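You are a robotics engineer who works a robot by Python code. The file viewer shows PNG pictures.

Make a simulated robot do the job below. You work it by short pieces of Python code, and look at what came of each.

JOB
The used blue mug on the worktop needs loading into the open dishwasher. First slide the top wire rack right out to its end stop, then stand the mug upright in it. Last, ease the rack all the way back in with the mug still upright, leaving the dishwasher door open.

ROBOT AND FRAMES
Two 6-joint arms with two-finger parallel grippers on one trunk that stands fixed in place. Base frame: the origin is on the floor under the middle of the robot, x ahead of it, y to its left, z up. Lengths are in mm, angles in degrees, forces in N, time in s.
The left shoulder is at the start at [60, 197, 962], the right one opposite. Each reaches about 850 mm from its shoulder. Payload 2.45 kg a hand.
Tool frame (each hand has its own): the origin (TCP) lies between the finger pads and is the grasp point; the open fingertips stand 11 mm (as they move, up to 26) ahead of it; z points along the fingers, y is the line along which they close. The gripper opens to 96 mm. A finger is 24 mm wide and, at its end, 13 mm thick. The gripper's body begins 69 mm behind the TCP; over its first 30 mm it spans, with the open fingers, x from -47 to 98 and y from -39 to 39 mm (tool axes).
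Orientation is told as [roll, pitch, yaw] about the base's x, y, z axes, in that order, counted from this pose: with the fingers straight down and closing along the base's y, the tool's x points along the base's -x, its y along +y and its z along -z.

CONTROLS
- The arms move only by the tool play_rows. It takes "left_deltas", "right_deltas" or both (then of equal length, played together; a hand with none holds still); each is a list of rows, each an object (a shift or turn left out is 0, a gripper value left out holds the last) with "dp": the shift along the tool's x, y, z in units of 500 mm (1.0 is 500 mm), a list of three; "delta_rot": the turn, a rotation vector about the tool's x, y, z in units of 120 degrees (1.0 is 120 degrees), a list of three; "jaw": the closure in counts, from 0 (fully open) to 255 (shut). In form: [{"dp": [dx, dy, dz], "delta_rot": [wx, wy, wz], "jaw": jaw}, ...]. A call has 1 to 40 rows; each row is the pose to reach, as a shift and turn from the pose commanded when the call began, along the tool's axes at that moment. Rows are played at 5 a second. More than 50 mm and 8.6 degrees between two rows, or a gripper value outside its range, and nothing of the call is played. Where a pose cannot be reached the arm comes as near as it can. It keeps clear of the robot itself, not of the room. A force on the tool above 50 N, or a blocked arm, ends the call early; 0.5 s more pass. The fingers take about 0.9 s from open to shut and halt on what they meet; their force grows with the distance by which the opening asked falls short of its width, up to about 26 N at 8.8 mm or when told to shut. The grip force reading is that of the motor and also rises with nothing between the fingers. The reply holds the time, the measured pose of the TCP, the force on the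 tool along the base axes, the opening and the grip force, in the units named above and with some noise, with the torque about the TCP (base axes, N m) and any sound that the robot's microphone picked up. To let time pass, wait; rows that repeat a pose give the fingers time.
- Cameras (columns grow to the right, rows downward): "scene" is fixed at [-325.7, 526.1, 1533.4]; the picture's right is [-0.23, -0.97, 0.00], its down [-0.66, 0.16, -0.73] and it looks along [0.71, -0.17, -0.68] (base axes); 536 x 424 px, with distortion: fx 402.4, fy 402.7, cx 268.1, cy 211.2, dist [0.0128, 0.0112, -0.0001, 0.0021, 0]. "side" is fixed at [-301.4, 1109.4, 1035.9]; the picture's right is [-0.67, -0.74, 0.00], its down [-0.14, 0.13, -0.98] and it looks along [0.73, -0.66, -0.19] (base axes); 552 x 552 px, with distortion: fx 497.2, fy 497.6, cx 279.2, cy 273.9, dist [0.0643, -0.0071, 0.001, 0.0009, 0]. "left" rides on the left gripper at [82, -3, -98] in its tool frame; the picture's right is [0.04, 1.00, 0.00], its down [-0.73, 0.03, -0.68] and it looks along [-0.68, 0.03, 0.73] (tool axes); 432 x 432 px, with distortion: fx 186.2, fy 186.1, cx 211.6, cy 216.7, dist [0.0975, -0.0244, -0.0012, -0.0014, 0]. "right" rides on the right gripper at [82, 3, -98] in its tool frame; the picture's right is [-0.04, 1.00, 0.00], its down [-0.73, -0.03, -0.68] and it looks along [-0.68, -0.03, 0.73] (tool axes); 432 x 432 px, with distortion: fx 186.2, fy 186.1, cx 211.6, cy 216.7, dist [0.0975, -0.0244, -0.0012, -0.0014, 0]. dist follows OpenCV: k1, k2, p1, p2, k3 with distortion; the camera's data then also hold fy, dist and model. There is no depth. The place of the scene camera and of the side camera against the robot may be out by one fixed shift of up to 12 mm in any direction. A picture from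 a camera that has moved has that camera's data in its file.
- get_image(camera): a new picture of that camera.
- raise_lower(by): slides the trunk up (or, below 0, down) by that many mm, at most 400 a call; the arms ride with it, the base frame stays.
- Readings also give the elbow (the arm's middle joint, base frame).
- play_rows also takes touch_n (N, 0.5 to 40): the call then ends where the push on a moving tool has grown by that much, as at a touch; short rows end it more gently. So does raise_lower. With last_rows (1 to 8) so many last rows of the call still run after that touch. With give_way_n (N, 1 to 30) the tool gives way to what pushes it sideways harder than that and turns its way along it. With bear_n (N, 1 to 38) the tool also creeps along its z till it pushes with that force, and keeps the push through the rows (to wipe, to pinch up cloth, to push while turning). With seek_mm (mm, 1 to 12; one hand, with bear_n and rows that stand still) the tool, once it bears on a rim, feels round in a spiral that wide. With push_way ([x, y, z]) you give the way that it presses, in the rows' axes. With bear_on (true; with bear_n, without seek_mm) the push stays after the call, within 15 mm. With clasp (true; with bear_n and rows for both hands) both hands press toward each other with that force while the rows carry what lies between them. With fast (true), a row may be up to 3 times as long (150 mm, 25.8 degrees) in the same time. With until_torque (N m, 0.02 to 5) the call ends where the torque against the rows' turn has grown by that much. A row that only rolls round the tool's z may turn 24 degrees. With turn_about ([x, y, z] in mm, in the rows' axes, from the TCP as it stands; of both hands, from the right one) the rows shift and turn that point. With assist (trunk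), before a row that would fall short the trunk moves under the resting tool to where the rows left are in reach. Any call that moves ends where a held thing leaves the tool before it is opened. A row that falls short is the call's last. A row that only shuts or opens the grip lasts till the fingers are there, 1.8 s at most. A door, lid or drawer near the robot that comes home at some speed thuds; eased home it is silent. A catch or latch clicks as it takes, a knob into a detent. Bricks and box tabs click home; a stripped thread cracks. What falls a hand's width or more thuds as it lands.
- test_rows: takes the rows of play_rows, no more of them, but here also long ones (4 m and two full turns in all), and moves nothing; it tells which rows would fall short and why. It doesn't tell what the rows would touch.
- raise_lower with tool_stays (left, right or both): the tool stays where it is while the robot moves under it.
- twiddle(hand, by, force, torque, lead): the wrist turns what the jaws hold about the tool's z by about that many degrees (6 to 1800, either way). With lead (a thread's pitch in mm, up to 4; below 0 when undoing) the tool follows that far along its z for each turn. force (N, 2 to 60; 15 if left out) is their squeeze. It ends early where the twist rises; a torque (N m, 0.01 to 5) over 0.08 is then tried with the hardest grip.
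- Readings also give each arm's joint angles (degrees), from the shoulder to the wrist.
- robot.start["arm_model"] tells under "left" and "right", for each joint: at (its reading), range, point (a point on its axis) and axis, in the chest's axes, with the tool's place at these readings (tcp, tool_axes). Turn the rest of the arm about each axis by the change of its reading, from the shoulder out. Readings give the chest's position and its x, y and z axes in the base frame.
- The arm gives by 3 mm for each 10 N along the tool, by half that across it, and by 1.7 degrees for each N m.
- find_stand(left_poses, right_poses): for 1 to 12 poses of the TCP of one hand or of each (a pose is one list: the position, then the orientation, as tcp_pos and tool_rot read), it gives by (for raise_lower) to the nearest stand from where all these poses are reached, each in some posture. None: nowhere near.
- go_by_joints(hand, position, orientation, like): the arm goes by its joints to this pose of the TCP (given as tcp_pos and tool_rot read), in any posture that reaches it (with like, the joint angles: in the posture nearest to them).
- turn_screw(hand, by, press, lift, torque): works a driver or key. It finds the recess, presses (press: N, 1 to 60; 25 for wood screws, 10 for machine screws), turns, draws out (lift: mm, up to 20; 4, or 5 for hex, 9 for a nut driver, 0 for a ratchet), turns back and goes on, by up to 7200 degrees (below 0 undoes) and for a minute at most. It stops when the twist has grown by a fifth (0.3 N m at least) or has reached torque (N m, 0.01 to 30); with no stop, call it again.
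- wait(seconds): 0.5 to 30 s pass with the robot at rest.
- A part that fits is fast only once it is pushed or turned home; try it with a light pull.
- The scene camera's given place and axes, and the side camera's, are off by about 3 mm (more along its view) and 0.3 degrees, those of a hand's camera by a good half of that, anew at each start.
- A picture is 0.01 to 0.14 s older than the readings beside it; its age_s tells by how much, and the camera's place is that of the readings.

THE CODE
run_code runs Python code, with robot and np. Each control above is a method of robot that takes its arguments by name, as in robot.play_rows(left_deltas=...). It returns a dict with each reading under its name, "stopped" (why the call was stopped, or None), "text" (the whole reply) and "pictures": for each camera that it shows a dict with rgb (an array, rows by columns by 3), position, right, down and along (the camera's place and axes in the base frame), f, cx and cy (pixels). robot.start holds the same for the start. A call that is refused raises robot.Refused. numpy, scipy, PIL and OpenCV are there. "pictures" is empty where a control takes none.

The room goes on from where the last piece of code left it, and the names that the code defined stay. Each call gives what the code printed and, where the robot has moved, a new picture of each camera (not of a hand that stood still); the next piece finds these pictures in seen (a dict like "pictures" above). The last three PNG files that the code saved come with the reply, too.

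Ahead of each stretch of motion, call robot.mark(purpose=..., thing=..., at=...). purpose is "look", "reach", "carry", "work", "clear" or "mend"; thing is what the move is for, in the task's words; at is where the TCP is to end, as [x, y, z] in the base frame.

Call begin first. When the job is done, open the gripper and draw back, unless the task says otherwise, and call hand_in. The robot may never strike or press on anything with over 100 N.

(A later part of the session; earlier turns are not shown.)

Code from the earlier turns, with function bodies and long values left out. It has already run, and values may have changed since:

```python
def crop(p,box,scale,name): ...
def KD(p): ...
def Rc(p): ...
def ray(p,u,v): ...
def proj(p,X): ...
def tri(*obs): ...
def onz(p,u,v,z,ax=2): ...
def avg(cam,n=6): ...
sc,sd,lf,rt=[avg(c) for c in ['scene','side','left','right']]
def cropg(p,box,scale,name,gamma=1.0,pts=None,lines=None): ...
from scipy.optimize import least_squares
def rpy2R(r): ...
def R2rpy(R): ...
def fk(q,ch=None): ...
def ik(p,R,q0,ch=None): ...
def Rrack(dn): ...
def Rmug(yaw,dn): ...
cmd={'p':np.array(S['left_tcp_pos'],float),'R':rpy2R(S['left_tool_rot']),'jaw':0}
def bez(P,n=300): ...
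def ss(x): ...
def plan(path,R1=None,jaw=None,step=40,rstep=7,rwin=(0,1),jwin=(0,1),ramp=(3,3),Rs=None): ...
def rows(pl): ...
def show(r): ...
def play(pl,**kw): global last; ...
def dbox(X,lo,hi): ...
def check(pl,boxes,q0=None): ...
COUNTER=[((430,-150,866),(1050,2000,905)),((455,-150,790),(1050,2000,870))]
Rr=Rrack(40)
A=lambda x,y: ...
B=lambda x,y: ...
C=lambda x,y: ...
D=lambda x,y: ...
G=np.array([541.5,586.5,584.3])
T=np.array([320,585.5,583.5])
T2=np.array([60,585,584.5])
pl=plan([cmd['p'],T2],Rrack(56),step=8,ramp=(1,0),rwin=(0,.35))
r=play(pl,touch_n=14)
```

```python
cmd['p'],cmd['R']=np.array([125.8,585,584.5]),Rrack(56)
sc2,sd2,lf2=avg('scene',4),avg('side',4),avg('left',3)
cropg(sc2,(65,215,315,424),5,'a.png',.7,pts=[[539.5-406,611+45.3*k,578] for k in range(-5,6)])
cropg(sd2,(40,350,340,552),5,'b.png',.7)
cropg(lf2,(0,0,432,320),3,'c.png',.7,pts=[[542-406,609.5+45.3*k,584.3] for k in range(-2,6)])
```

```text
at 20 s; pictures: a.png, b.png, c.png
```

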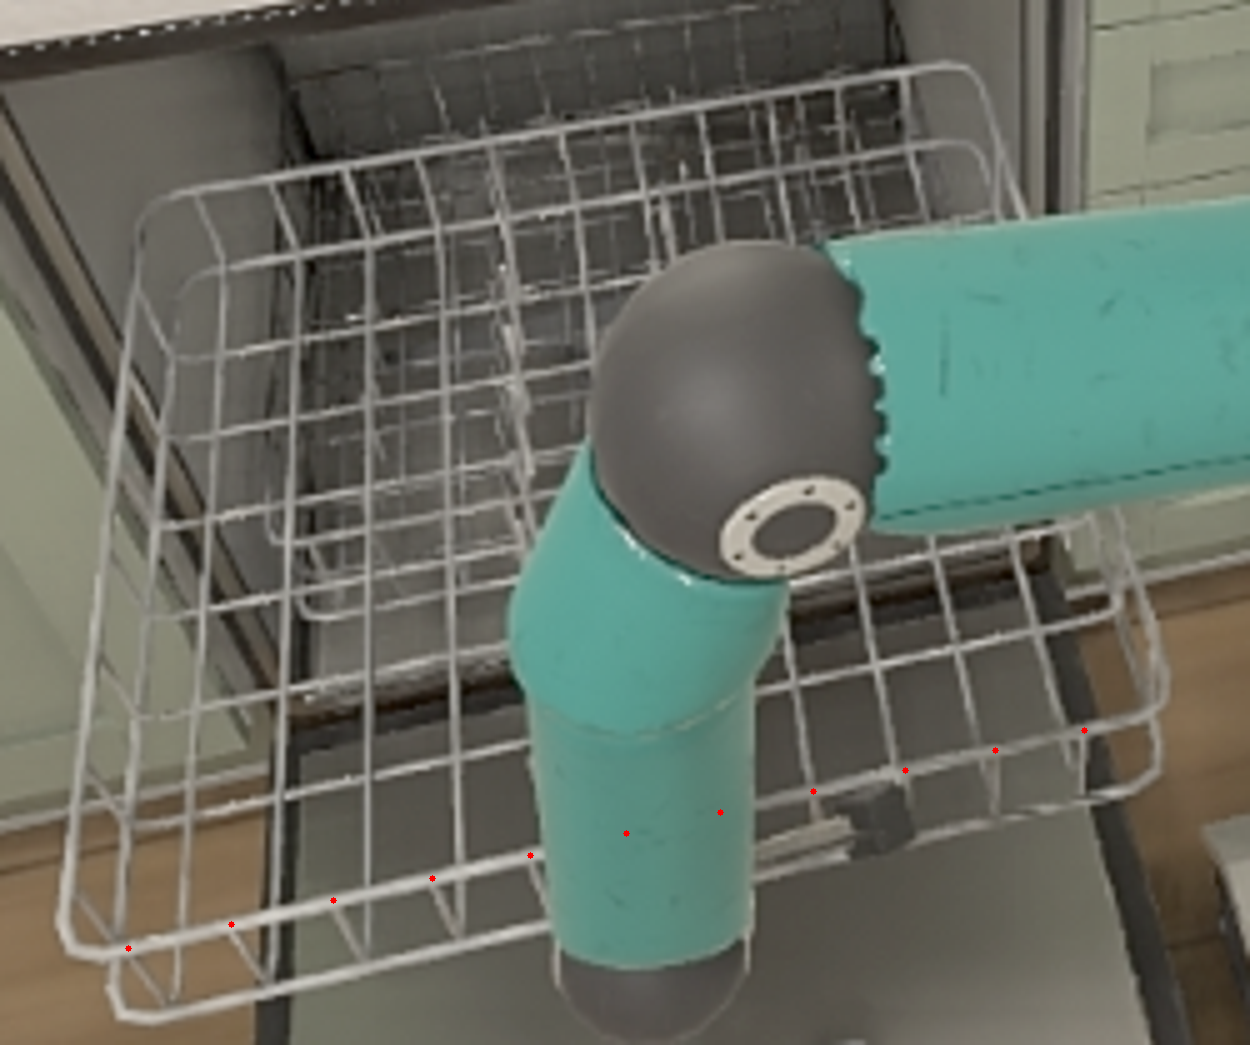

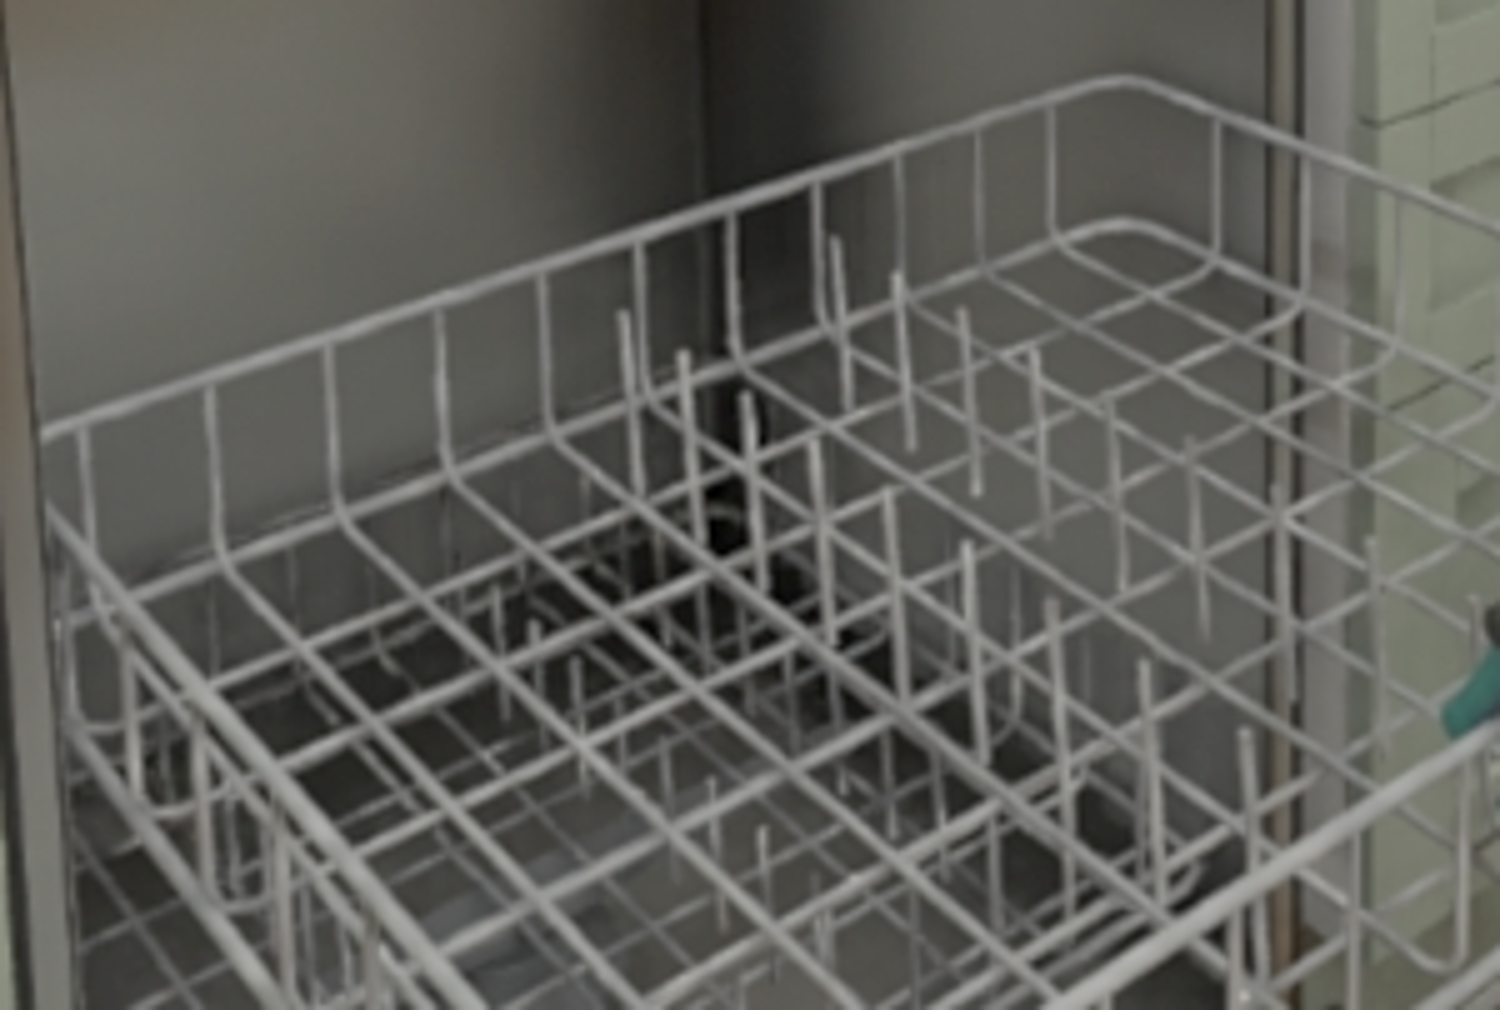

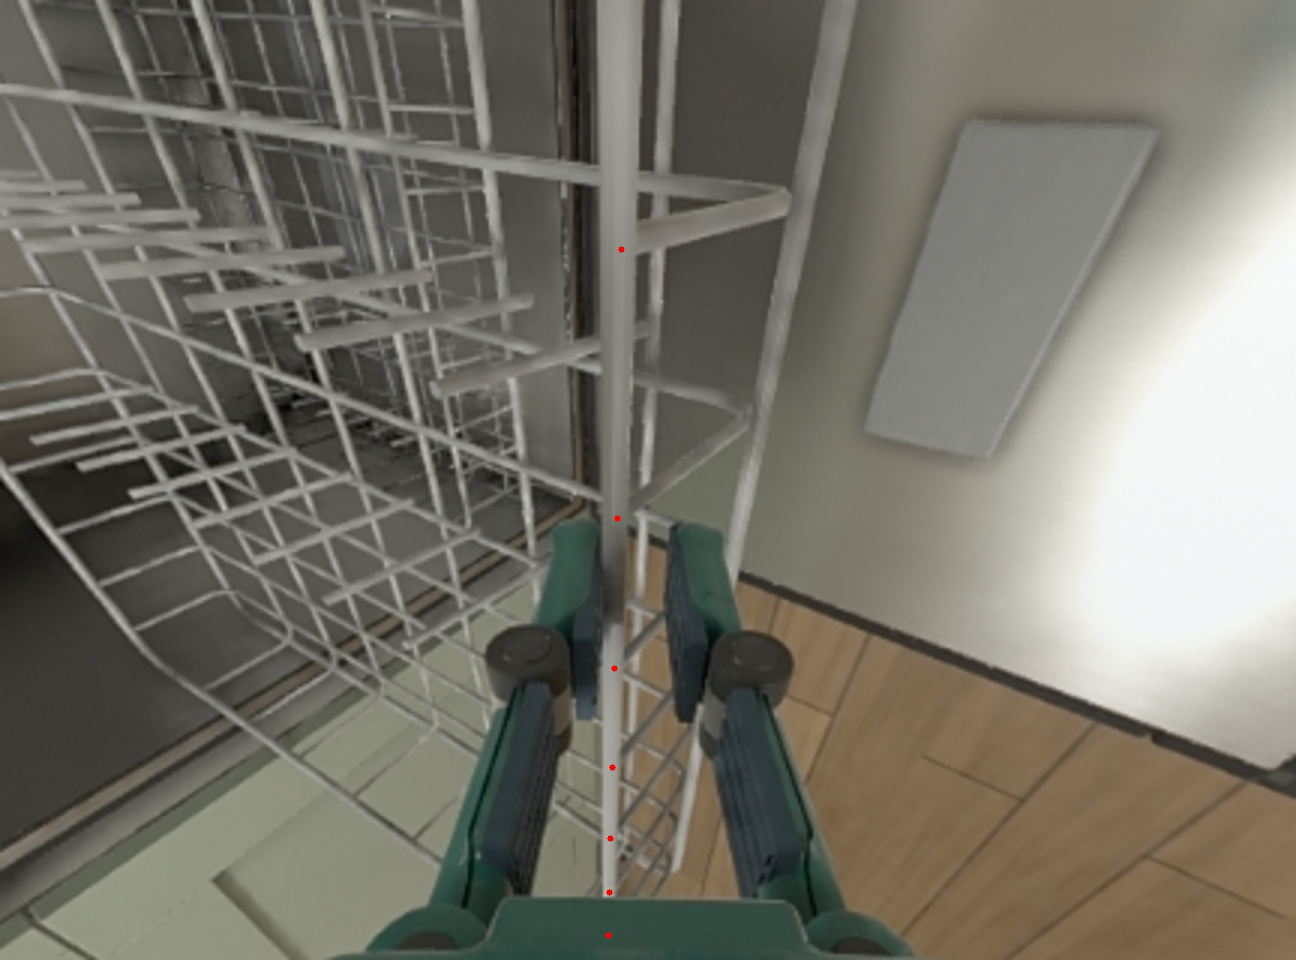

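```python
A=lambda x,y:(sc2,65+x/5-.5,215+y/5-.5)
B=lambda x,y:(sd2,40+x/5-.5,350+y/5-.5)
for u,v in zip([(297,345),(295,425),(292,510),(288,598),(283,693)],[(303,650),(378,725),(458,810),(545,898),(643,1000)]): print(tri(A(*u),B(*v)))
print(onz(*A(280,795),506))
print('tine top',tri(A(502,268),B(623,312)))
MUG=np.array([520.5,602.5,1001.])
for yaw,dn in [(85,60),(85,65),(75,60),(75,65),(70,70)]:
    Rm=Rmug(yaw,dn)
    for p in [MUG+[0,0,-22],MUG+[0,0,-22]-70*Rm[:,2],MUG+[0,0,25],[283,770,590],[283,770,800]]:
        q,e=ik(np.array(p,float),Rm,[50,30,0,50,0,60,0]);print(yaw,dn,np.round(p),q.round(),round(e,1))
```

```text
(array([528.8, 791.5, 501. ]), [0.8, 0.8])
(array([467.1, 791. , 501.9]), [0.5, 0.5])
(array([406.6, 791.2, 502. ]), [0.3, 0.3])
(array([347.4, 791.3, 503.8]), [0.2, 0.2])
(array([288.1, 791.6, 505.1]), [0.6, 0.6])
[230.3 791.3 506. ]
tine top (array([505.4, 660.5, 585.2]), [13.5, 13.5])
85 60 [520. 602. 979.] [ 25.  33.   0.  58. -47.  69.  69.] 0.0
85 60 [ 517.  568. 1040.] [ 19.  29.   0.  55. -47.  78.  68.] 0.0
85 60 [ 520.  602. 1026.] [ 23.  33.   0.  47. -45.  77.  63.] 0.0
85 60 [283 770 590] [ 67.  58.   0.  73.  93. -15. -82.] 0.0
85 60 [283 770 800] [ 63.  30.   0.  84. -45.  25.  56.] 0.0
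85 65 [520. 602. 979.] [ 26.  35.   0.  50. -40.  73.  63.] 0.0
85 65 [ 518.  573. 1042.] [ 21.  33.   0.  44. -41.  83.  62.] 0.0
85 65 [ 520.  602. 1026.] [ 24.  37.   0.  37. -39.  83.  57.] 0.0
85 65 [283 770 590] [  67.   58.    0.   68.  125.  -17. -114.] 0.0
85 65 [283 770 800] [ 64.  32.   0.  78. -32.  31.  43.] 0.0
75 60 [520. 602. 979.] [ 26.  29.   0.  63. -45.  62.  60.] 0.0
75 60 [ 511.  569. 1040.] [ 20.  24.   0.  63. -45.  70.  60.] 0.0
75 60 [ 520.  602. 1026.] [ 24.  29.   0.  54. -42.  70.  55.] 0.0
75 60 [283 770 590] [ 69.  57.   0.  75.  86.  -9. -85.] 0.0
75 60 [283 770 800] [ 66.  30.   0.  85. -34.  20.  36.] 0.0
75 65 [520. 602. 979.] [ 27.  32.   0.  56. -38.  67.  54.] 0.0
75 65 [ 513.  574. 1042.] [ 22.  28.   0.  53. -38.  76.  53.] 0.0
75 65 [ 520.  602. 1026.] [ 25.  33.   0.  45. -37.  76.  49.] 0.0
75 65 [283 770 590] [  69.   58.    0.   70.  135.  -12. -134.] 0.0
75 65 [283 770 800] [ 66.  31.   0.  79. -23.  28.  25.] 0.0
70 70 [520. 602. 979.] [ 29.  34.   0.  50. -31.  72.  43.] 0.0
70 70 [ 512.  580. 1045.] [ 24.  31.   0.  43. -32.  82.  42.] 0.0
70 70 [ 520.  602. 1026.] [ 27.  36.   0.  35. -31.  83.  39.] 0.0
70 70 [283 770 590] [ 70.  59.   0.  64. -19.  19.  15.] 0.0
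70 70 [283 770 800] [ 67.  33.   0.  73. -14.  36.  11.] 0.0
at 20 s; pictures: none, as the robot has not moved
```

```python
Rm=Rmug(75,66)
hd=np.array([np.cos(np.radians(75)),np.sin(np.radians(75)),0])
GM=MUG+[0,0,-22]+3*hd; preM=GM-75*Rm[:,2]
cmd['jaw']=140
pl=plan(bez([cmd['p'],cmd['p']+[-10,0,200],[220,540,1100],preM+[-110,-25,60],preM]),Rm,jaw=0,step=45,rwin=(0.1,.9),jwin=(0.05,.4),ramp=(2,3))
q=check(pl,COUNTER+[((478,560,904),(562,685,1002))]);print(robot.test_rows(left_deltas=rows(pl))['text'])
for yaw in (0,15,30,45):
    for z in (800,700,590):
        qq,e=ik(np.array([259,769,z]),Rmug(yaw,66),[70,50,0,70,40,30,-80]);print(yaw,z,qq.round(),round(e,1))
```

```text
[125. 585. 599.] [ 98.  47.   0. 106.  74.  38. -79.] 0.0 140 [[331, 347, 360], [310, 337, 387], [393, 408, 400]]
[126. 584. 628.] [ 98.  42.   0. 109.  72.  39. -76.] 0.0 136 [[315, 332, 361], [294, 327, 388], [376, 392, 401]]
[129. 583. 672.] [ 98.  35.   0. 113.  68.  40. -71.] 0.0 112 [[288, 311, 360], [274, 315, 387], [349, 370, 401]]
[135. 580. 716.] [ 97.  27.   0. 117.  64.  40. -66.] 0.0 87 [[259, 290, 354], [255, 303, 382], [320, 347, 396]]
[144. 577. 759.] [ 95.  19.   0. 120.  60.  39. -59.] 0.0 63 [[232, 271, 344], [241, 292, 374], [292, 325, 386]]
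[155. 574. 801.] [ 92.  11.   0. 122.  54.  38. -51.] 0.0 39 [[209, 254, 333], [228, 279, 366], [265, 304, 370]]
[169. 571. 843.] [ 88.   3.   0. 123.  46.  37. -40.] 0.0 15 [[188, 236, 323], [213, 263, 360], [241, 284, 349]]
[186. 567. 883.] [ 82.  -4.   0. 122.  35.  36. -26.] 0.0 0 [[170, 219, 317], [197, 251, 356], [219, 264, 329]]
[206. 564. 922.] [ 74.  -9.   0. 120.  20.  36.  -8.] 0.0 0 [[152, 205, 312], [184, 241, 354], [198, 240, 311]]
[230. 561. 959.] [ 65. -12.   0. 116.   4.  39.  11.] 0.0 0 [[138, 195, 311], [176, 234, 353], [174, 214, 296]]
[257. 559. 993.] [ 55. -13.   0. 111. -11.  44.  28.] 0.0 0 [[129, 189, 311], [170, 230, 354], [146, 190, 283]]
[ 289.  557. 1024.] [ 44. -11.   0. 105. -22.  52.  40.] 0.0 0 [[126, 185, 313], [169, 228, 356], [116, 166, 273]]
[ 325.  556. 1048.] [ 36.  -6.   0.  97. -30.  60.  48.] 0.0 0 [[129, 183, 315], [170, 225, 357], [87, 144, 263]]
[ 366.  557. 1065.] [ 29.   0.   0.  87. -34.  66.  52.] 0.0 0 [[138, 181, 315], [174, 222, 356], [65, 123, 253]]
[ 409.  560. 1073.] [ 25.   7.   0.  77. -37.  71.  53.] 0.0 0 [[143, 178, 313], [178, 216, 351], [52, 102, 241]]
[ 452.  565. 1070.] [ 23.  16.   0.  67. -37.  75.  53.] 0.0 0 [[140, 173, 306], [175, 208, 342], [46, 82, 226]]
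[ 484.  570. 1061.] [ 22.  22.   0.  58. -37.  77.  53.] 0.0 0 [[131, 164, 297], [166, 199, 332], [37, 69, 213]]
[ 504.  574. 1052.] [ 22.  27.   0.  52. -37.  78.  52.] 0.0 0 [[123, 156, 286], [158, 191, 322], [28, 60, 203]]
[ 513.  576. 1048.] [ 22.  29.   0.  49. -37.  79.  51.] 0.0 0 [[118, 151, 279], [153, 186, 316], [28, 55, 197]]
every row is in reach
0 800 [ 78.  41.   0.  55.  22.  62. -89.] 0.0
0 700 [ 79.  52.   0.  54.  25.  53. -95.] 0.0
0 590 [ 80.  68.   0.  40.  26.  51. -97.] 0.0
15 800 [ 77.  37.   0.  65.  22.  50. -77.] 0.0
15 700 [ 78.  47.   0.  64.  27.  42. -83.] 0.0
15 590 [ 79.  62.   0.  54.  30.  37. -88.] 0.0
30 800 [ 76.  33.   0.  73.  20.  40. -61.] 0.0
30 700 [ 77.  44.   0.  72.  26.  31. -69.] 0.0
30 590 [ 78.  59.   0.  63.  32.  26. -77.] 0.0
45 800 [ 74.  31.   0.  78.  12.  32. -40.] 0.0
45 700 [ 75.  42.   0.  77.  19.  22. -48.] 0.0
45 590 [ 76.  57.   0.  69.  29.  16. -59.] 0.0
at 20 s; pictures: scene, side
```

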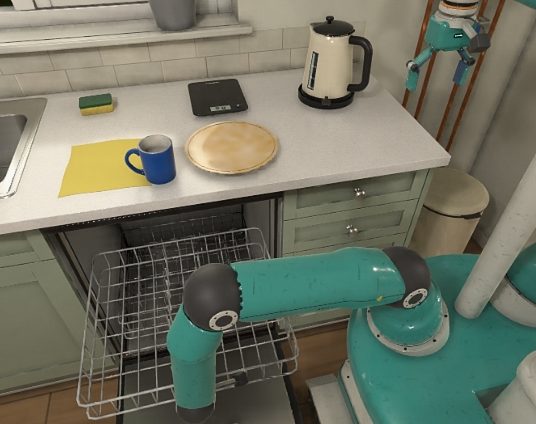

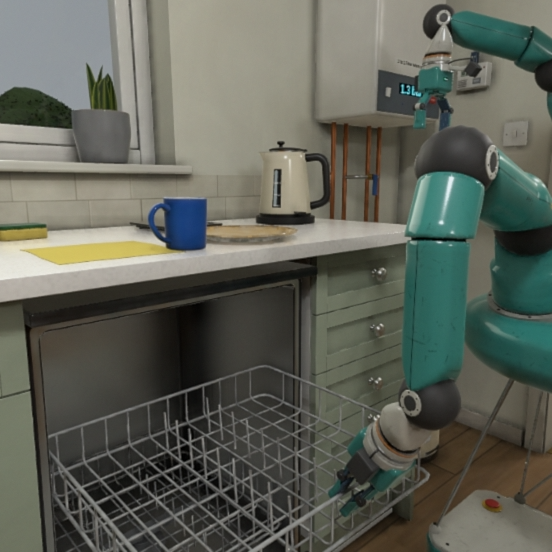

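```python
pl=plan(bez([cmd['p'],cmd['p']+[-10,0,200],[240,545,1100],preM+[-110,-25,65],preM]),Rm,jaw=0,step=38,rwin=(0.1,.9),jwin=(0.05,.4),ramp=(2,3))
pl=[(cmd['p'].copy(),cmd['R'],140)]+pl
robot.mark(purpose='reach',thing='blue mug',at=GM.tolist())
r=play(pl)
lf3=avg('left',3);sc3=avg('scene',2);sd3=avg('side',2)
th=np.linspace(0,2*np.pi,60)
circ=lambda c,r:np.c_[c[0]+r*np.cos(th),c[1]+r*np.sin(th),c[2]+0*th]
cropg(lf3,(40,60,392,340),4,'a.png',.9,lines=[circ(MUG,41),circ(MUG-[0,0,95],38)])
```

```text
time_s: 26.2
left_tcp_pos: [516.5, 576.3, 1054.5]
left_tool_rot: [0.1, -24.0, 75.0]
left_contact_force: [-0.2, 0.1, 1.0]
left_ft_torque: [-0.01, 0.02, 0.0]
left_finger_gap: 95.4
left_grip_force: 0.2
left_joint angles: [21.9, 30.0, 0.0, 45.6, -37.1, 80.8, 50.3]
left_elbow: [243.5, 360.0, 1193.2]
left joints allow a turn about the tool's z of: [220.0, -120.0]
trunk travel left (down, up): [-437.0, 153.0]
chest position: [0.1, 0.5, 961.3]
at 26 s; pictures: scene, left, side, a.png
```

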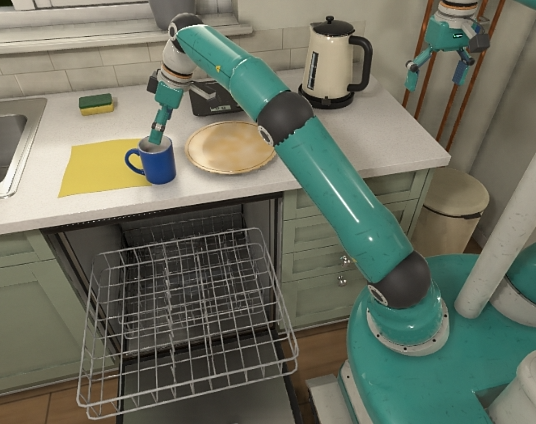

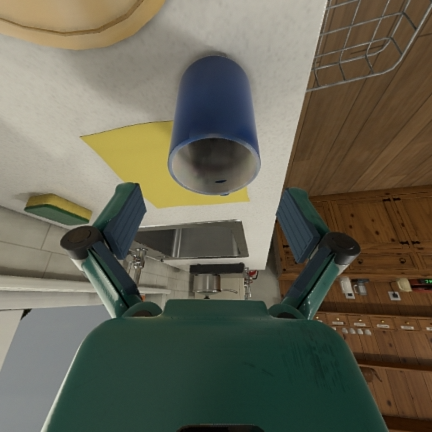

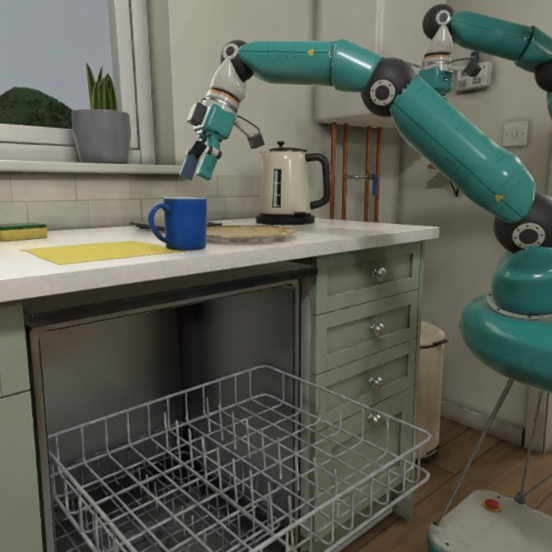

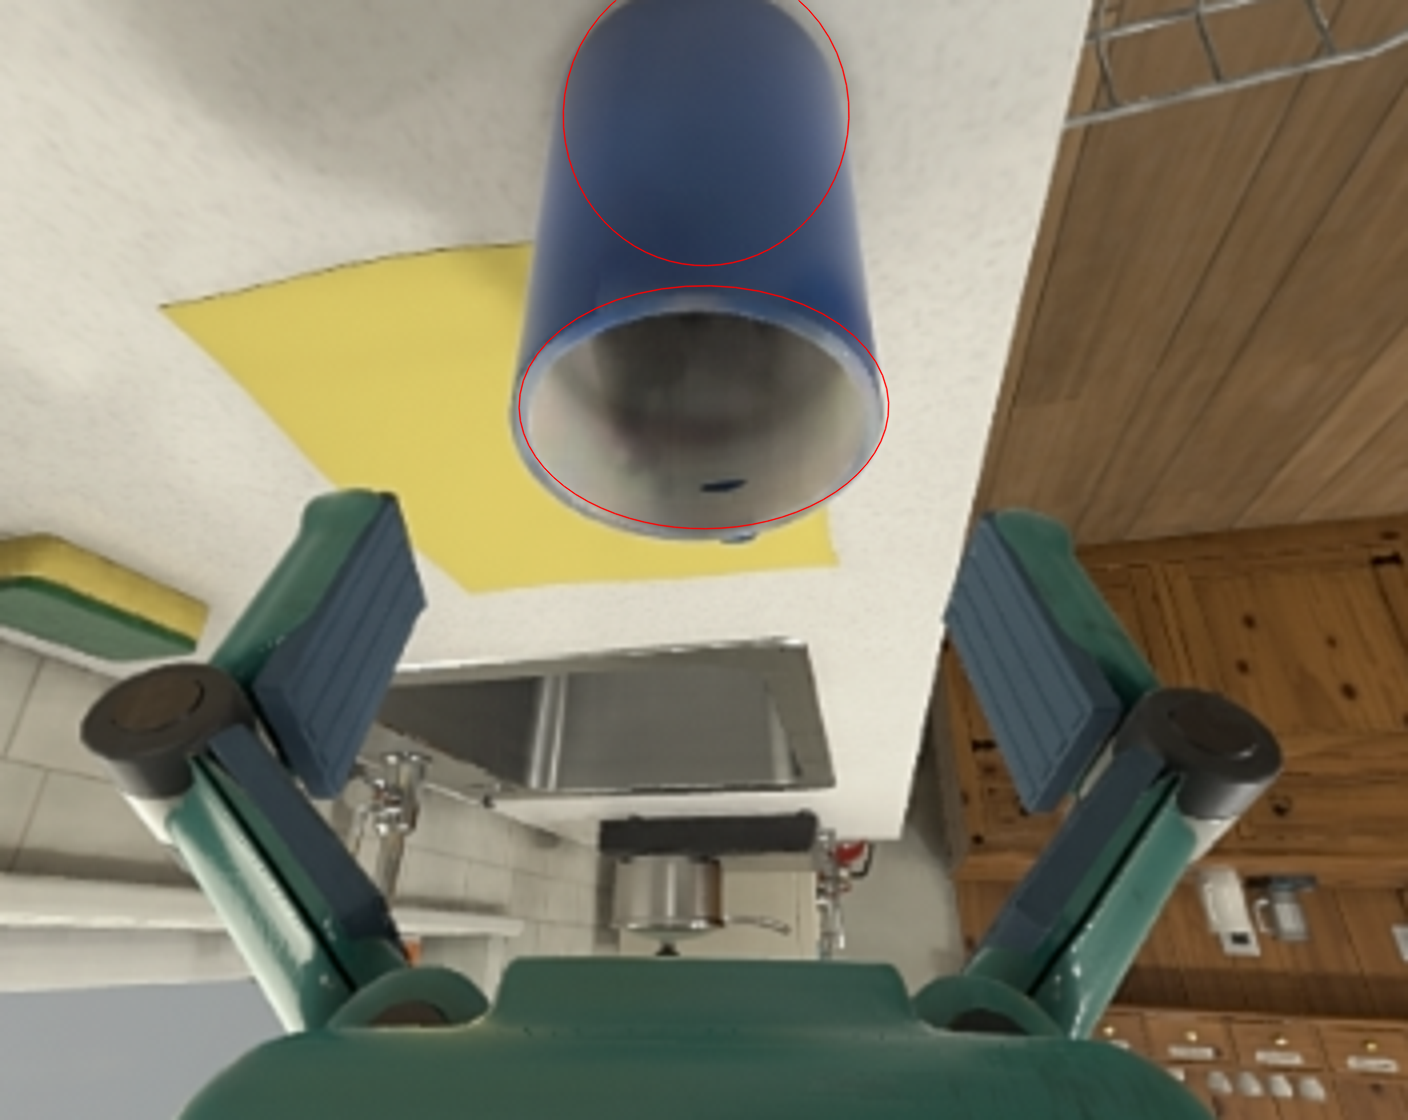

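```python
D=lambda x,y:(lf3,40+x/4-.5,60+y/4-.5)
for z in (1001,1004,1007):
    rim=np.array([onz(*D(*q),z) for q in [(510,415),(700,296),(886,415),(695,541),(560,499),(835,500)]])
    f=least_squares(lambda v:np.hypot(rim[:,0]-v[0],rim[:,1]-v[1])-v[2],[517,603,40]);print(z,f.x.round(1),f.fun.round(1))
print(lf3['position']-cmd['R']@np.array([81,-4,-99]),cmd)
print(tri(D(160,306),(sd,395/3-.5,180+183/3-.5),(lf,140+607/5-.5,70+893/5-.5)))
cropg(sc3,(65,215,315,424),5,'a.png',.7,pts=[[539.5-406,611+45.3*k,578] for k in range(-5,6)],lines=[circ([259,769,506],38)])
```

```text
1001 [522.7 606.6  42.8] [-0.2  0.4 -0.   0.8 -0.4 -0.6]
1004 [521.8 602.7  41.6] [-0.2  0.3 -0.   0.8 -0.4 -0.6]
1007 [520.9 598.8  40.5] [-0.2  0.3  0.   0.8 -0.3 -0.6]
[ 516.54237963  576.84784787 1052.31118328] {'p': array([ 516.5,  576.3, 1054.5]), 'R': array([[-0.23644296, -0.96610809,  0.10358517],
       [-0.88241715,  0.25813295,  0.39332855],
       [-0.40673664,  0.00159444, -0.91354407]]), 'jaw': 0}
(array([713.3, 621.5, 905. ]), [1.2, 1.9, 0.8])
at 26 s; pictures: a.png
```

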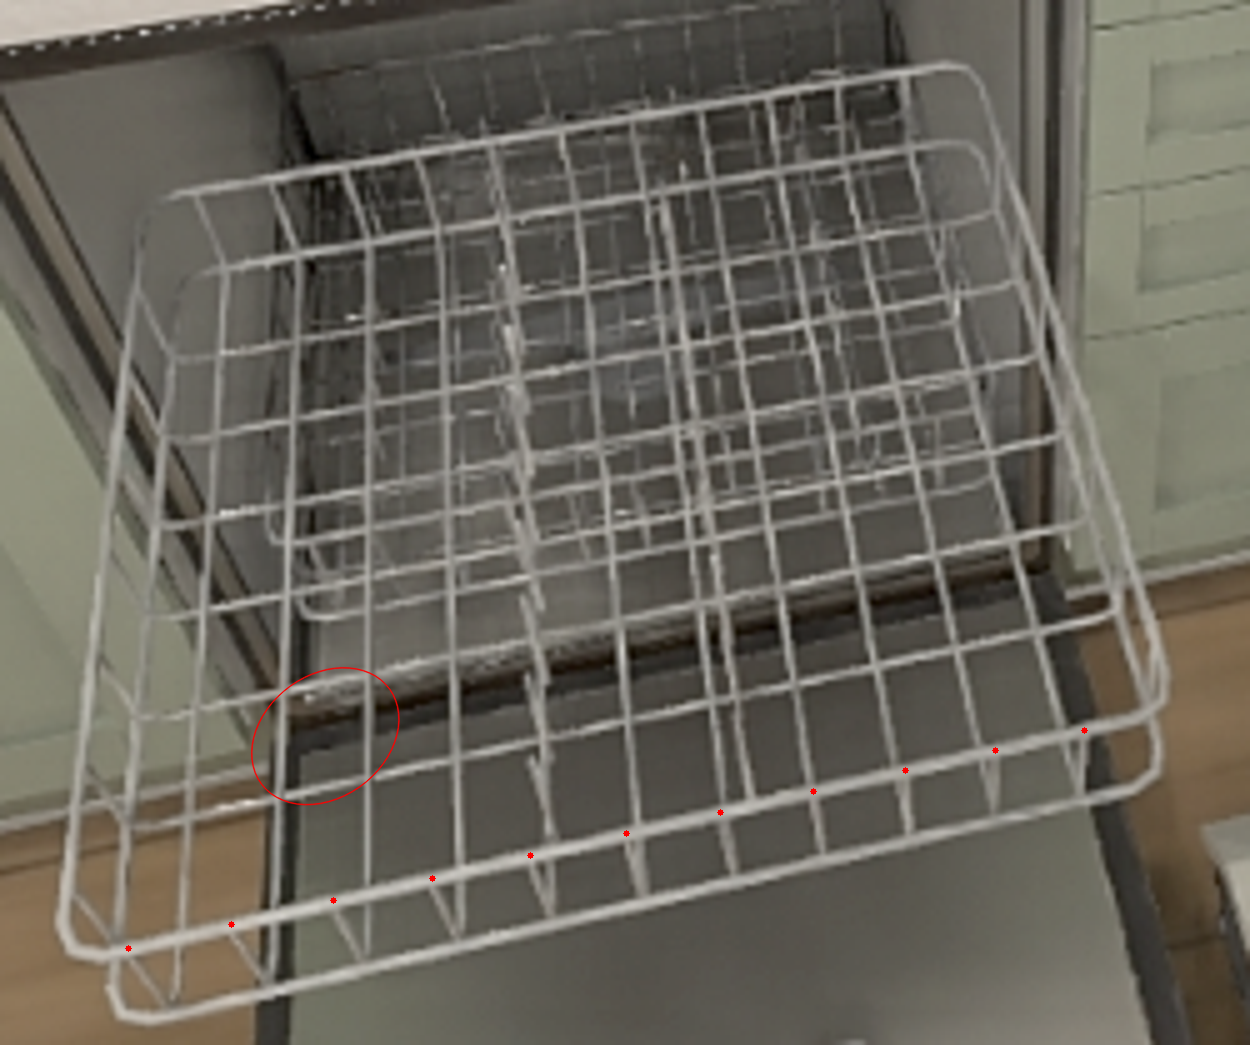

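```python
MUG=np.array([521.8,602.5,1004.])
GM=MUG+[0,0,-23]+3*hd
robot.mark(purpose='reach',thing='blue mug',at=GM.tolist())
pl=plan([cmd['p'],GM],Rm,step=22,ramp=(1,2))+[(GM,Rm,255)]
r=play(pl)
cropg(avg('side',2),(120,130,280,270),6,'a.png',.9)
```

```text
time_s: 28.9
left_tcp_pos: [520.9, 605.7, 981.6]
left_tool_rot: [0.0, -24.0, 75.3]
left_contact_force: [1.1, -0.5, 0.4]
left_ft_torque: [-0.01, -0.04, 0.0]
left_finger_gap: 77.7
left_grip_force: 26.1
left_joint angles: [27.4, 32.8, 0.0, 52.8, -36.6, 69.6, 52.1]
left_elbow: [245.8, 379.4, 1176.1]
left joints allow a turn about the tool's z of: [220.0, -120.0]
trunk travel left (down, up): [-437.0, 153.0]
chest position: [0.2, 0.5, 961.3]
at 29 s; pictures: scene, left, side, a.png
```

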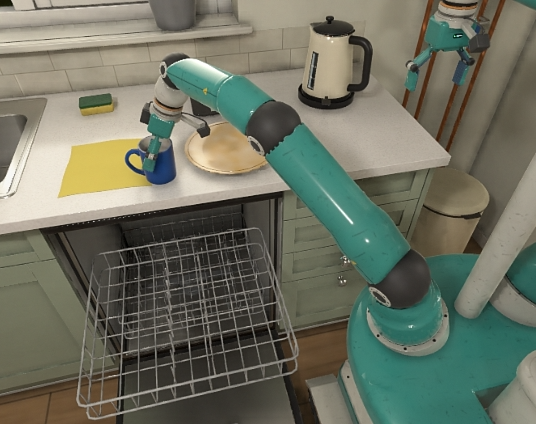

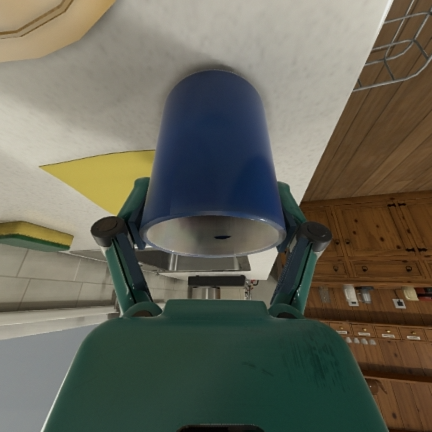

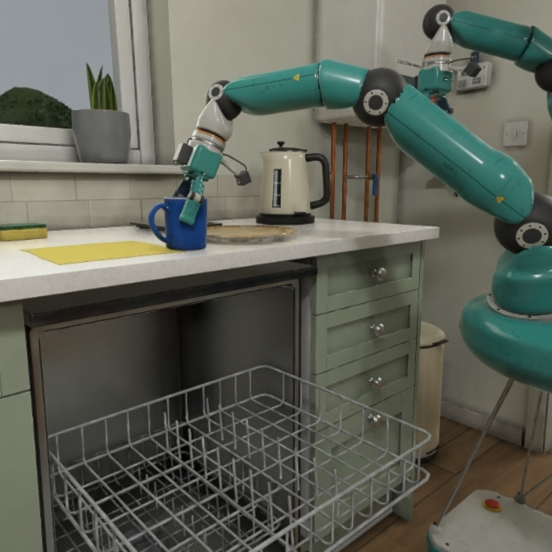

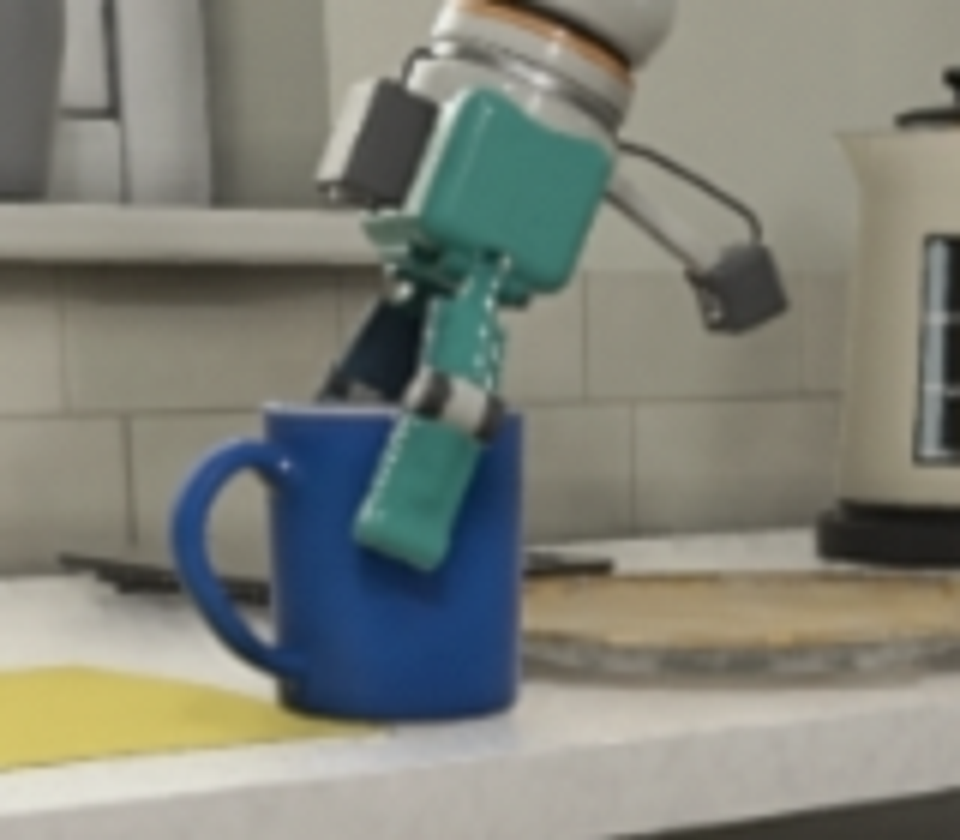

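```python
lf4=seen['left']
Rp=Rmug(25,66);PL=np.array([262.5,769.5,587.])
pl=plan(bez([cmd['p'],cmd['p']+[0,0,100],[400,660,1110],[235,770,1100],PL+[0,0,300],PL+[0,0,20]]),Rp,step=30,rwin=(0.1,.8),ramp=(3,4))
q=check(pl,COUNTER);print(len(pl),robot.test_rows(left_deltas=rows(pl))['text'])
print([int(dbox(np.r_[circ(p-[0,0,74],41),circ(p-[0,0,40],80),circ(p,80)],*COUNTER[0]).min()) for p,_,_ in pl])
```

```text
[522. 606. 988.] [ 27.  33.   0.  51. -36.  71.  52.] 0.0 None [[59, 92, 225], [94, 127, 260]]
[ 520.  607. 1003.] [ 27.  33.   0.  49. -36.  73.  50.] 0.0 None [[73, 106, 240], [108, 141, 275]]
[ 512.  611. 1023.] [ 27.  32.   0.  46. -35.  76.  48.] 0.0 None [[93, 127, 257], [128, 162, 293]]
[ 494.  620. 1045.] [ 28.  30.   0.  44. -34.  78.  45.] 0.0 None [[115, 148, 275], [150, 183, 313]]
[ 471.  632. 1059.] [ 30.  27.   0.  46. -33.  78.  42.] 0.0 None [[129, 163, 291], [164, 198, 329]]
[ 446.  645. 1068.] [ 33.  24.   0.  48. -31.  77.  37.] 0.0 None [[138, 171, 303], [173, 207, 341]]
[ 420.  660. 1071.] [ 37.  21.   0.  52. -28.  75.  32.] 0.0 None [[141, 175, 310], [176, 213, 348]]
[ 395.  675. 1069.] [ 41.  18.   0.  55. -25.  71.  25.] 0.0 None [[139, 177, 312], [174, 216, 351]]
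[ 370.  689. 1061.] [ 46.  16.   0.  58. -21.  68.  18.] 0.0 None [[131, 176, 312], [168, 218, 352]]
[ 347.  704. 1049.] [ 51.  15.   0.  61. -16.  64.   9.] 0.0 None [[121, 174, 308], [162, 216, 350]]
[ 327.  717. 1032.] [ 56.  14.   0.  64. -11.  61.  -0.] 0.0 None [[112, 169, 302], [155, 212, 345]]
[ 310.  728. 1010.] [ 61.  15.   0.  66.  -6.  57. -10.] 0.0 None [[105, 162, 294], [148, 205, 336]]
[296. 738. 986.] [ 64.  16.   0.  69.  -1.  54. -19.] 0.0 None [[95, 155, 283], [138, 197, 326]]
[286. 746. 959.] [ 68.  18.   0.  70.   4.  52. -28.] 0.0 None [[90, 147, 271], [130, 188, 314]]
[278. 752. 931.] [ 70.  20.   0.  71.   8.  50. -37.] 0.0 None [[91, 141, 258], [125, 180, 301]]
[272. 757. 903.] [ 72.  23.   0.  72.  12.  48. -45.] 0.0 None [[99, 136, 245], [126, 172, 287]]
[268. 761. 874.] [ 73.  26.   0.  72.  15.  46. -52.] 0.0 None [[106, 134, 233], [131, 166, 274]]
[265. 764. 844.] [ 75.  29.   0.  72.  17.  44. -58.] 0.0 None [[116, 134, 221], [136, 163, 261]]
[263. 766. 815.] [ 75.  32.   0.  72.  20.  43. -63.] 0.0 None [[131, 137, 211], [140, 162, 249]]
[262. 767. 785.] [ 76.  35.   0.  72.  22.  41. -67.] 0.0 None [[134, 139, 202], [143, 163, 238]]
[262. 768. 755.] [ 77.  38.   0.  71.  24.  38. -70.] 0.0 None [[138, 144, 195], [151, 163, 228]]
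[262. 769. 726.] [ 77.  42.   0.  71.  25.  36. -72.] 0.0 None [[147, 153, 191], [160, 164, 221]]
[262. 769. 696.] [ 77.  45.   0.  69.  27.  34. -74.] 0.0 None [[161, 164, 189], [161, 165, 216]]
[262. 769. 666.] [ 77.  49.   0.  68.  29.  32. -76.] 0.0 None [[169, 175, 189], [165, 171, 214]]
[262. 769. 643.] [ 77.  52.   0.  66.  30.  31. -78.] 0.0 None [[179, 184, 190], [172, 178, 214]]
[262. 769. 625.] [ 78.  55.   0.  64.  31.  30. -79.] 0.0 None [[188, 190, 192], [180, 185, 214]]
[262. 769. 613.] [ 78.  57.   0.  63.  31.  30. -80.] 0.0 None [[195, 195, 194], [186, 189, 214]]
[262. 770. 607.] [ 78.  58.   0.  62.  31.  30. -80.] 0.0 None [[198, 197, 195], [187, 192, 214]]
28 every row is in reach
[9, 23, 44, 65, 80, 88, 91, 89, 84, 81, 81, 76, 67, 65, 72, 78, 82, 87, 100, 119, 141, 165, 191, 218, 239, 256, 267, 273]
at 29 s; pictures: scene, side
```

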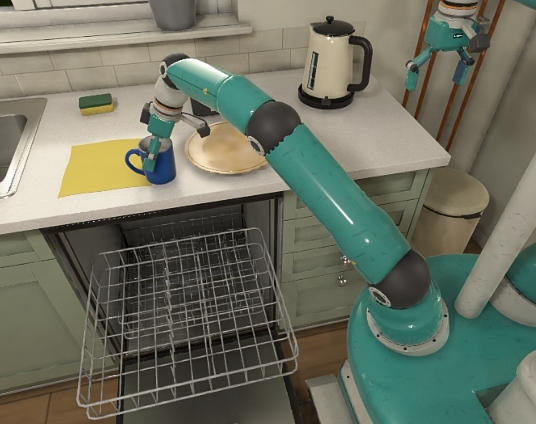

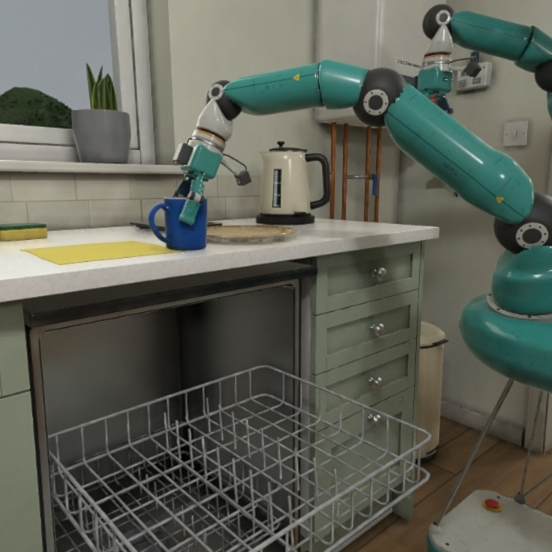

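```python
pl=plan(bez([cmd['p'],cmd['p']+[0,0,90],[400,660,1090],[235,770,1085],PL+[0,0,300],PL+[0,0,25]]),Rp,step=30,rwin=(0.1,.8),ramp=(3,4))
robot.mark(purpose='carry',thing='blue mug',at=PL.tolist())
r=play(pl)
sd5=avg('side',2);sc5=avg('scene',2)
c0=cmd['p']-3*np.array([.9,.42,0])
L=[circ(c0+[0,0,23],41),circ(c0-[0,0,73],38)]
cropg(sd5,(60,330,360,552),4,'a.png',.7,lines=L)
cropg(sc5,(65,215,315,424),5,'b.png',.7,lines=L)
```

```text
time_s: 34.8
left_tcp_pos: [259.2, 769.0, 611.5]
left_tool_rot: [0.4, -24.0, 25.2]
left_contact_force: [-0.4, -0.5, -2.5]
left_ft_torque: [-0.01, 0.0, -0.04]
left_finger_gap: 77.7
left_grip_force: 25.8
left_joint angles: [77.9, 56.3, 0.0, 63.7, 31.6, 29.2, -80.2]
left_elbow: [121.1, 527.4, 1011.1]
left joints allow a turn about the tool's z of: [90.0, -250.0]
trunk travel left (down, up): [-437.0, 153.0]
chest position: [0.0, 0.8, 961.3]
at 35 s; pictures: scene, left, side, a.png, b.png
```

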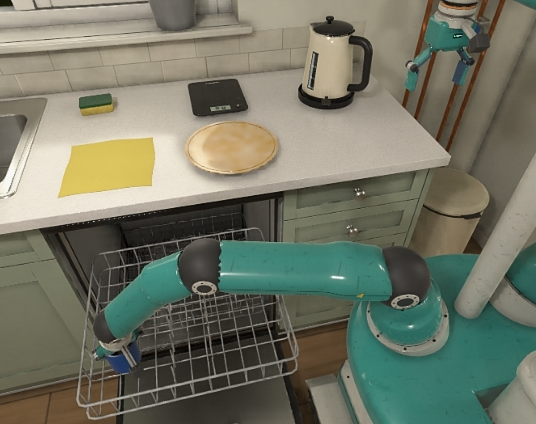

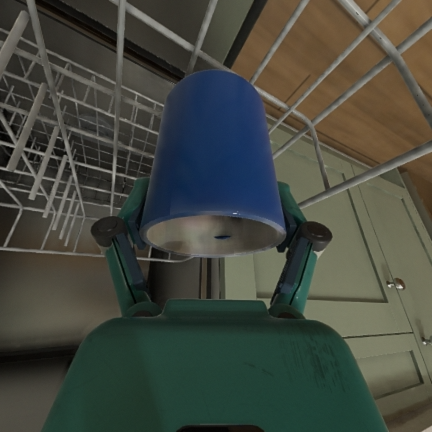

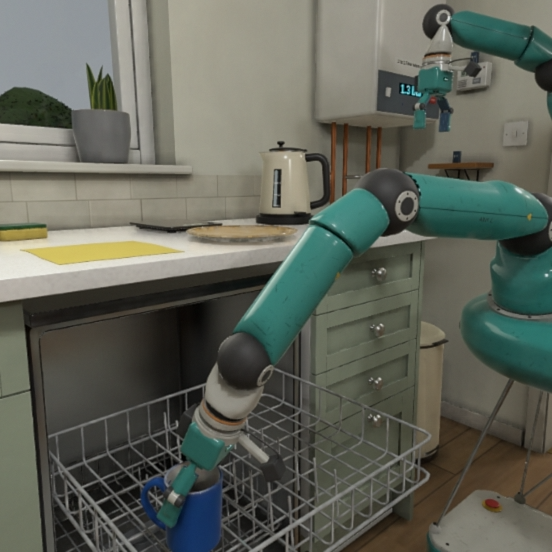

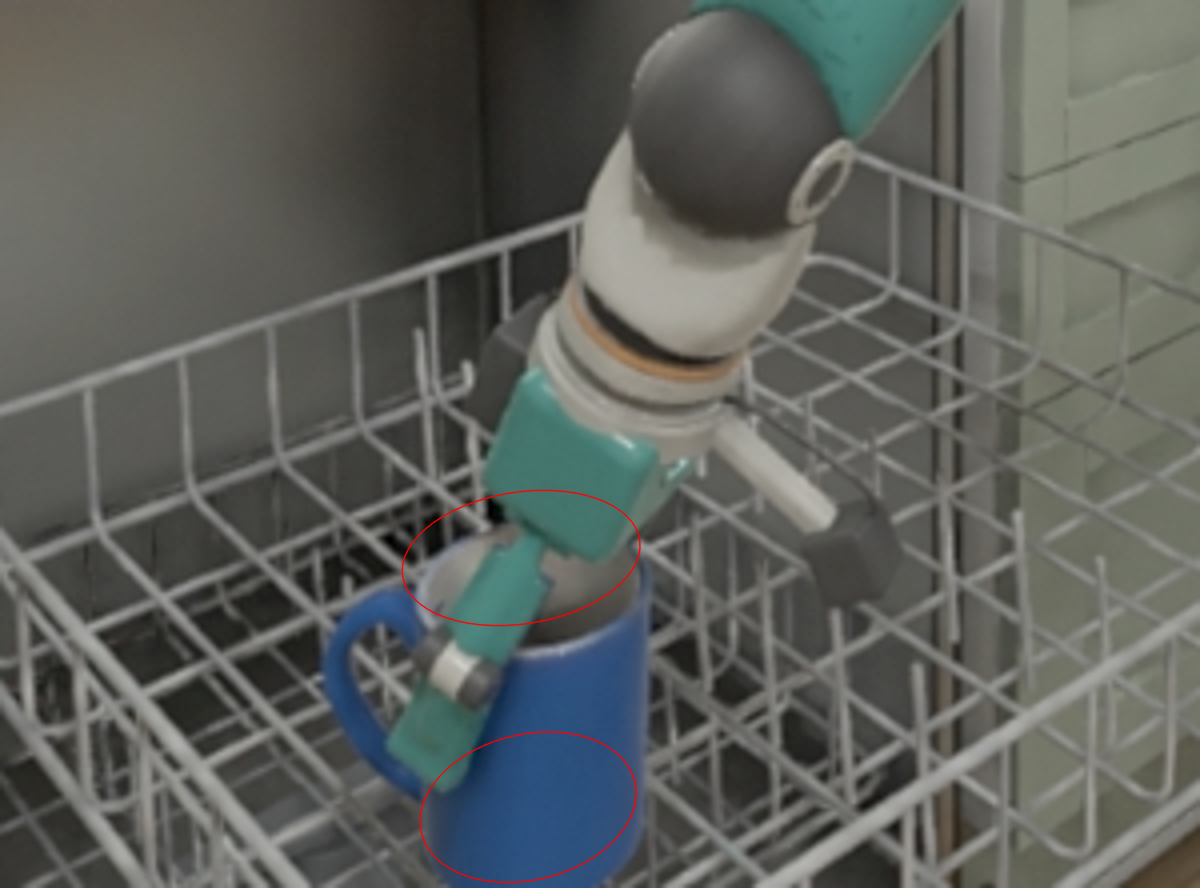

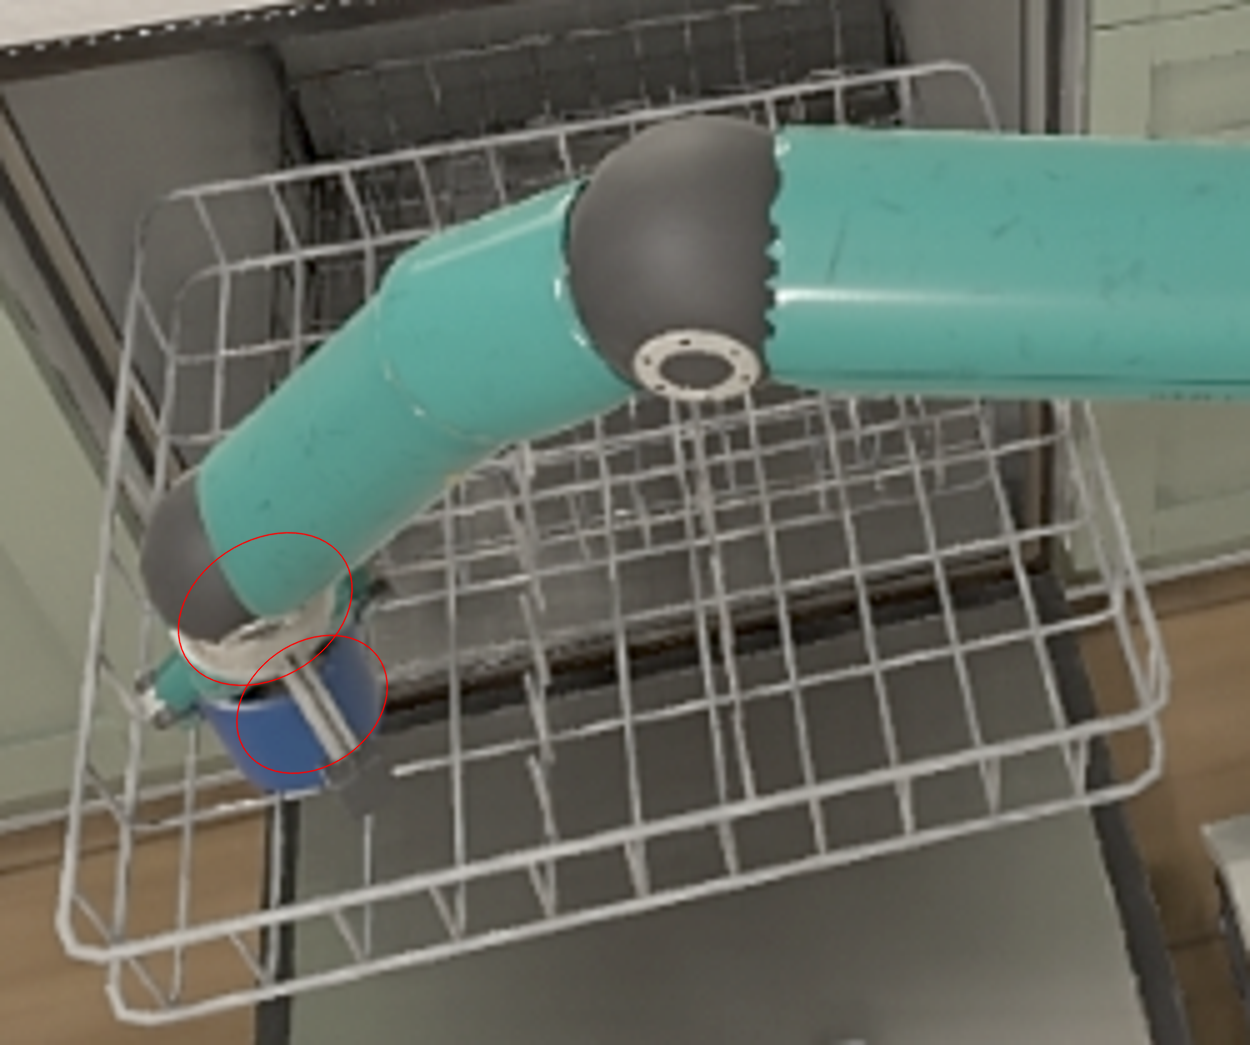

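```python
p0=cmd['p'].copy();print(p0)
robot.mark(purpose='carry',thing='blue mug',at=[265,769.5,591])
pl=plan([p0,p0+[3,0,-10],p0+[3,0,-34]],Rp,step=4,ramp=(0,0))
r=play(pl,touch_n=4)
cropg(avg('side',2),(60,330,360,552),4,'a.png',.7)
```

```text
[262.5 769.5 612. ]
time_s: 37.1
left_tcp_pos: [263.7, 769.5, 583.6]
left_tool_rot: [0.4, -23.7, 25.2]
left_contact_force: [-0.1, -0.5, 0.0]
left_ft_torque: [-0.06, 0.06, -0.02]
left_finger_gap: 77.7
left_grip_force: 25.4
left_joint angles: [77.7, 61.1, 0.0, 59.0, 31.2, 29.2, -79.7]
left_elbow: [125.3, 525.0, 979.4]
left joints allow a turn about the tool's z of: [90.0, -250.0]
trunk travel left (down, up): [-437.0, 153.0]
chest position: [0.0, 0.6, 961.3]
stopped in row 9 (left hand): the force on the tool changed by as much as was asked; the commanded pose now lies on the row's line, as far along as the tool got
at 37 s; pictures: scene, left, side, a.png
```

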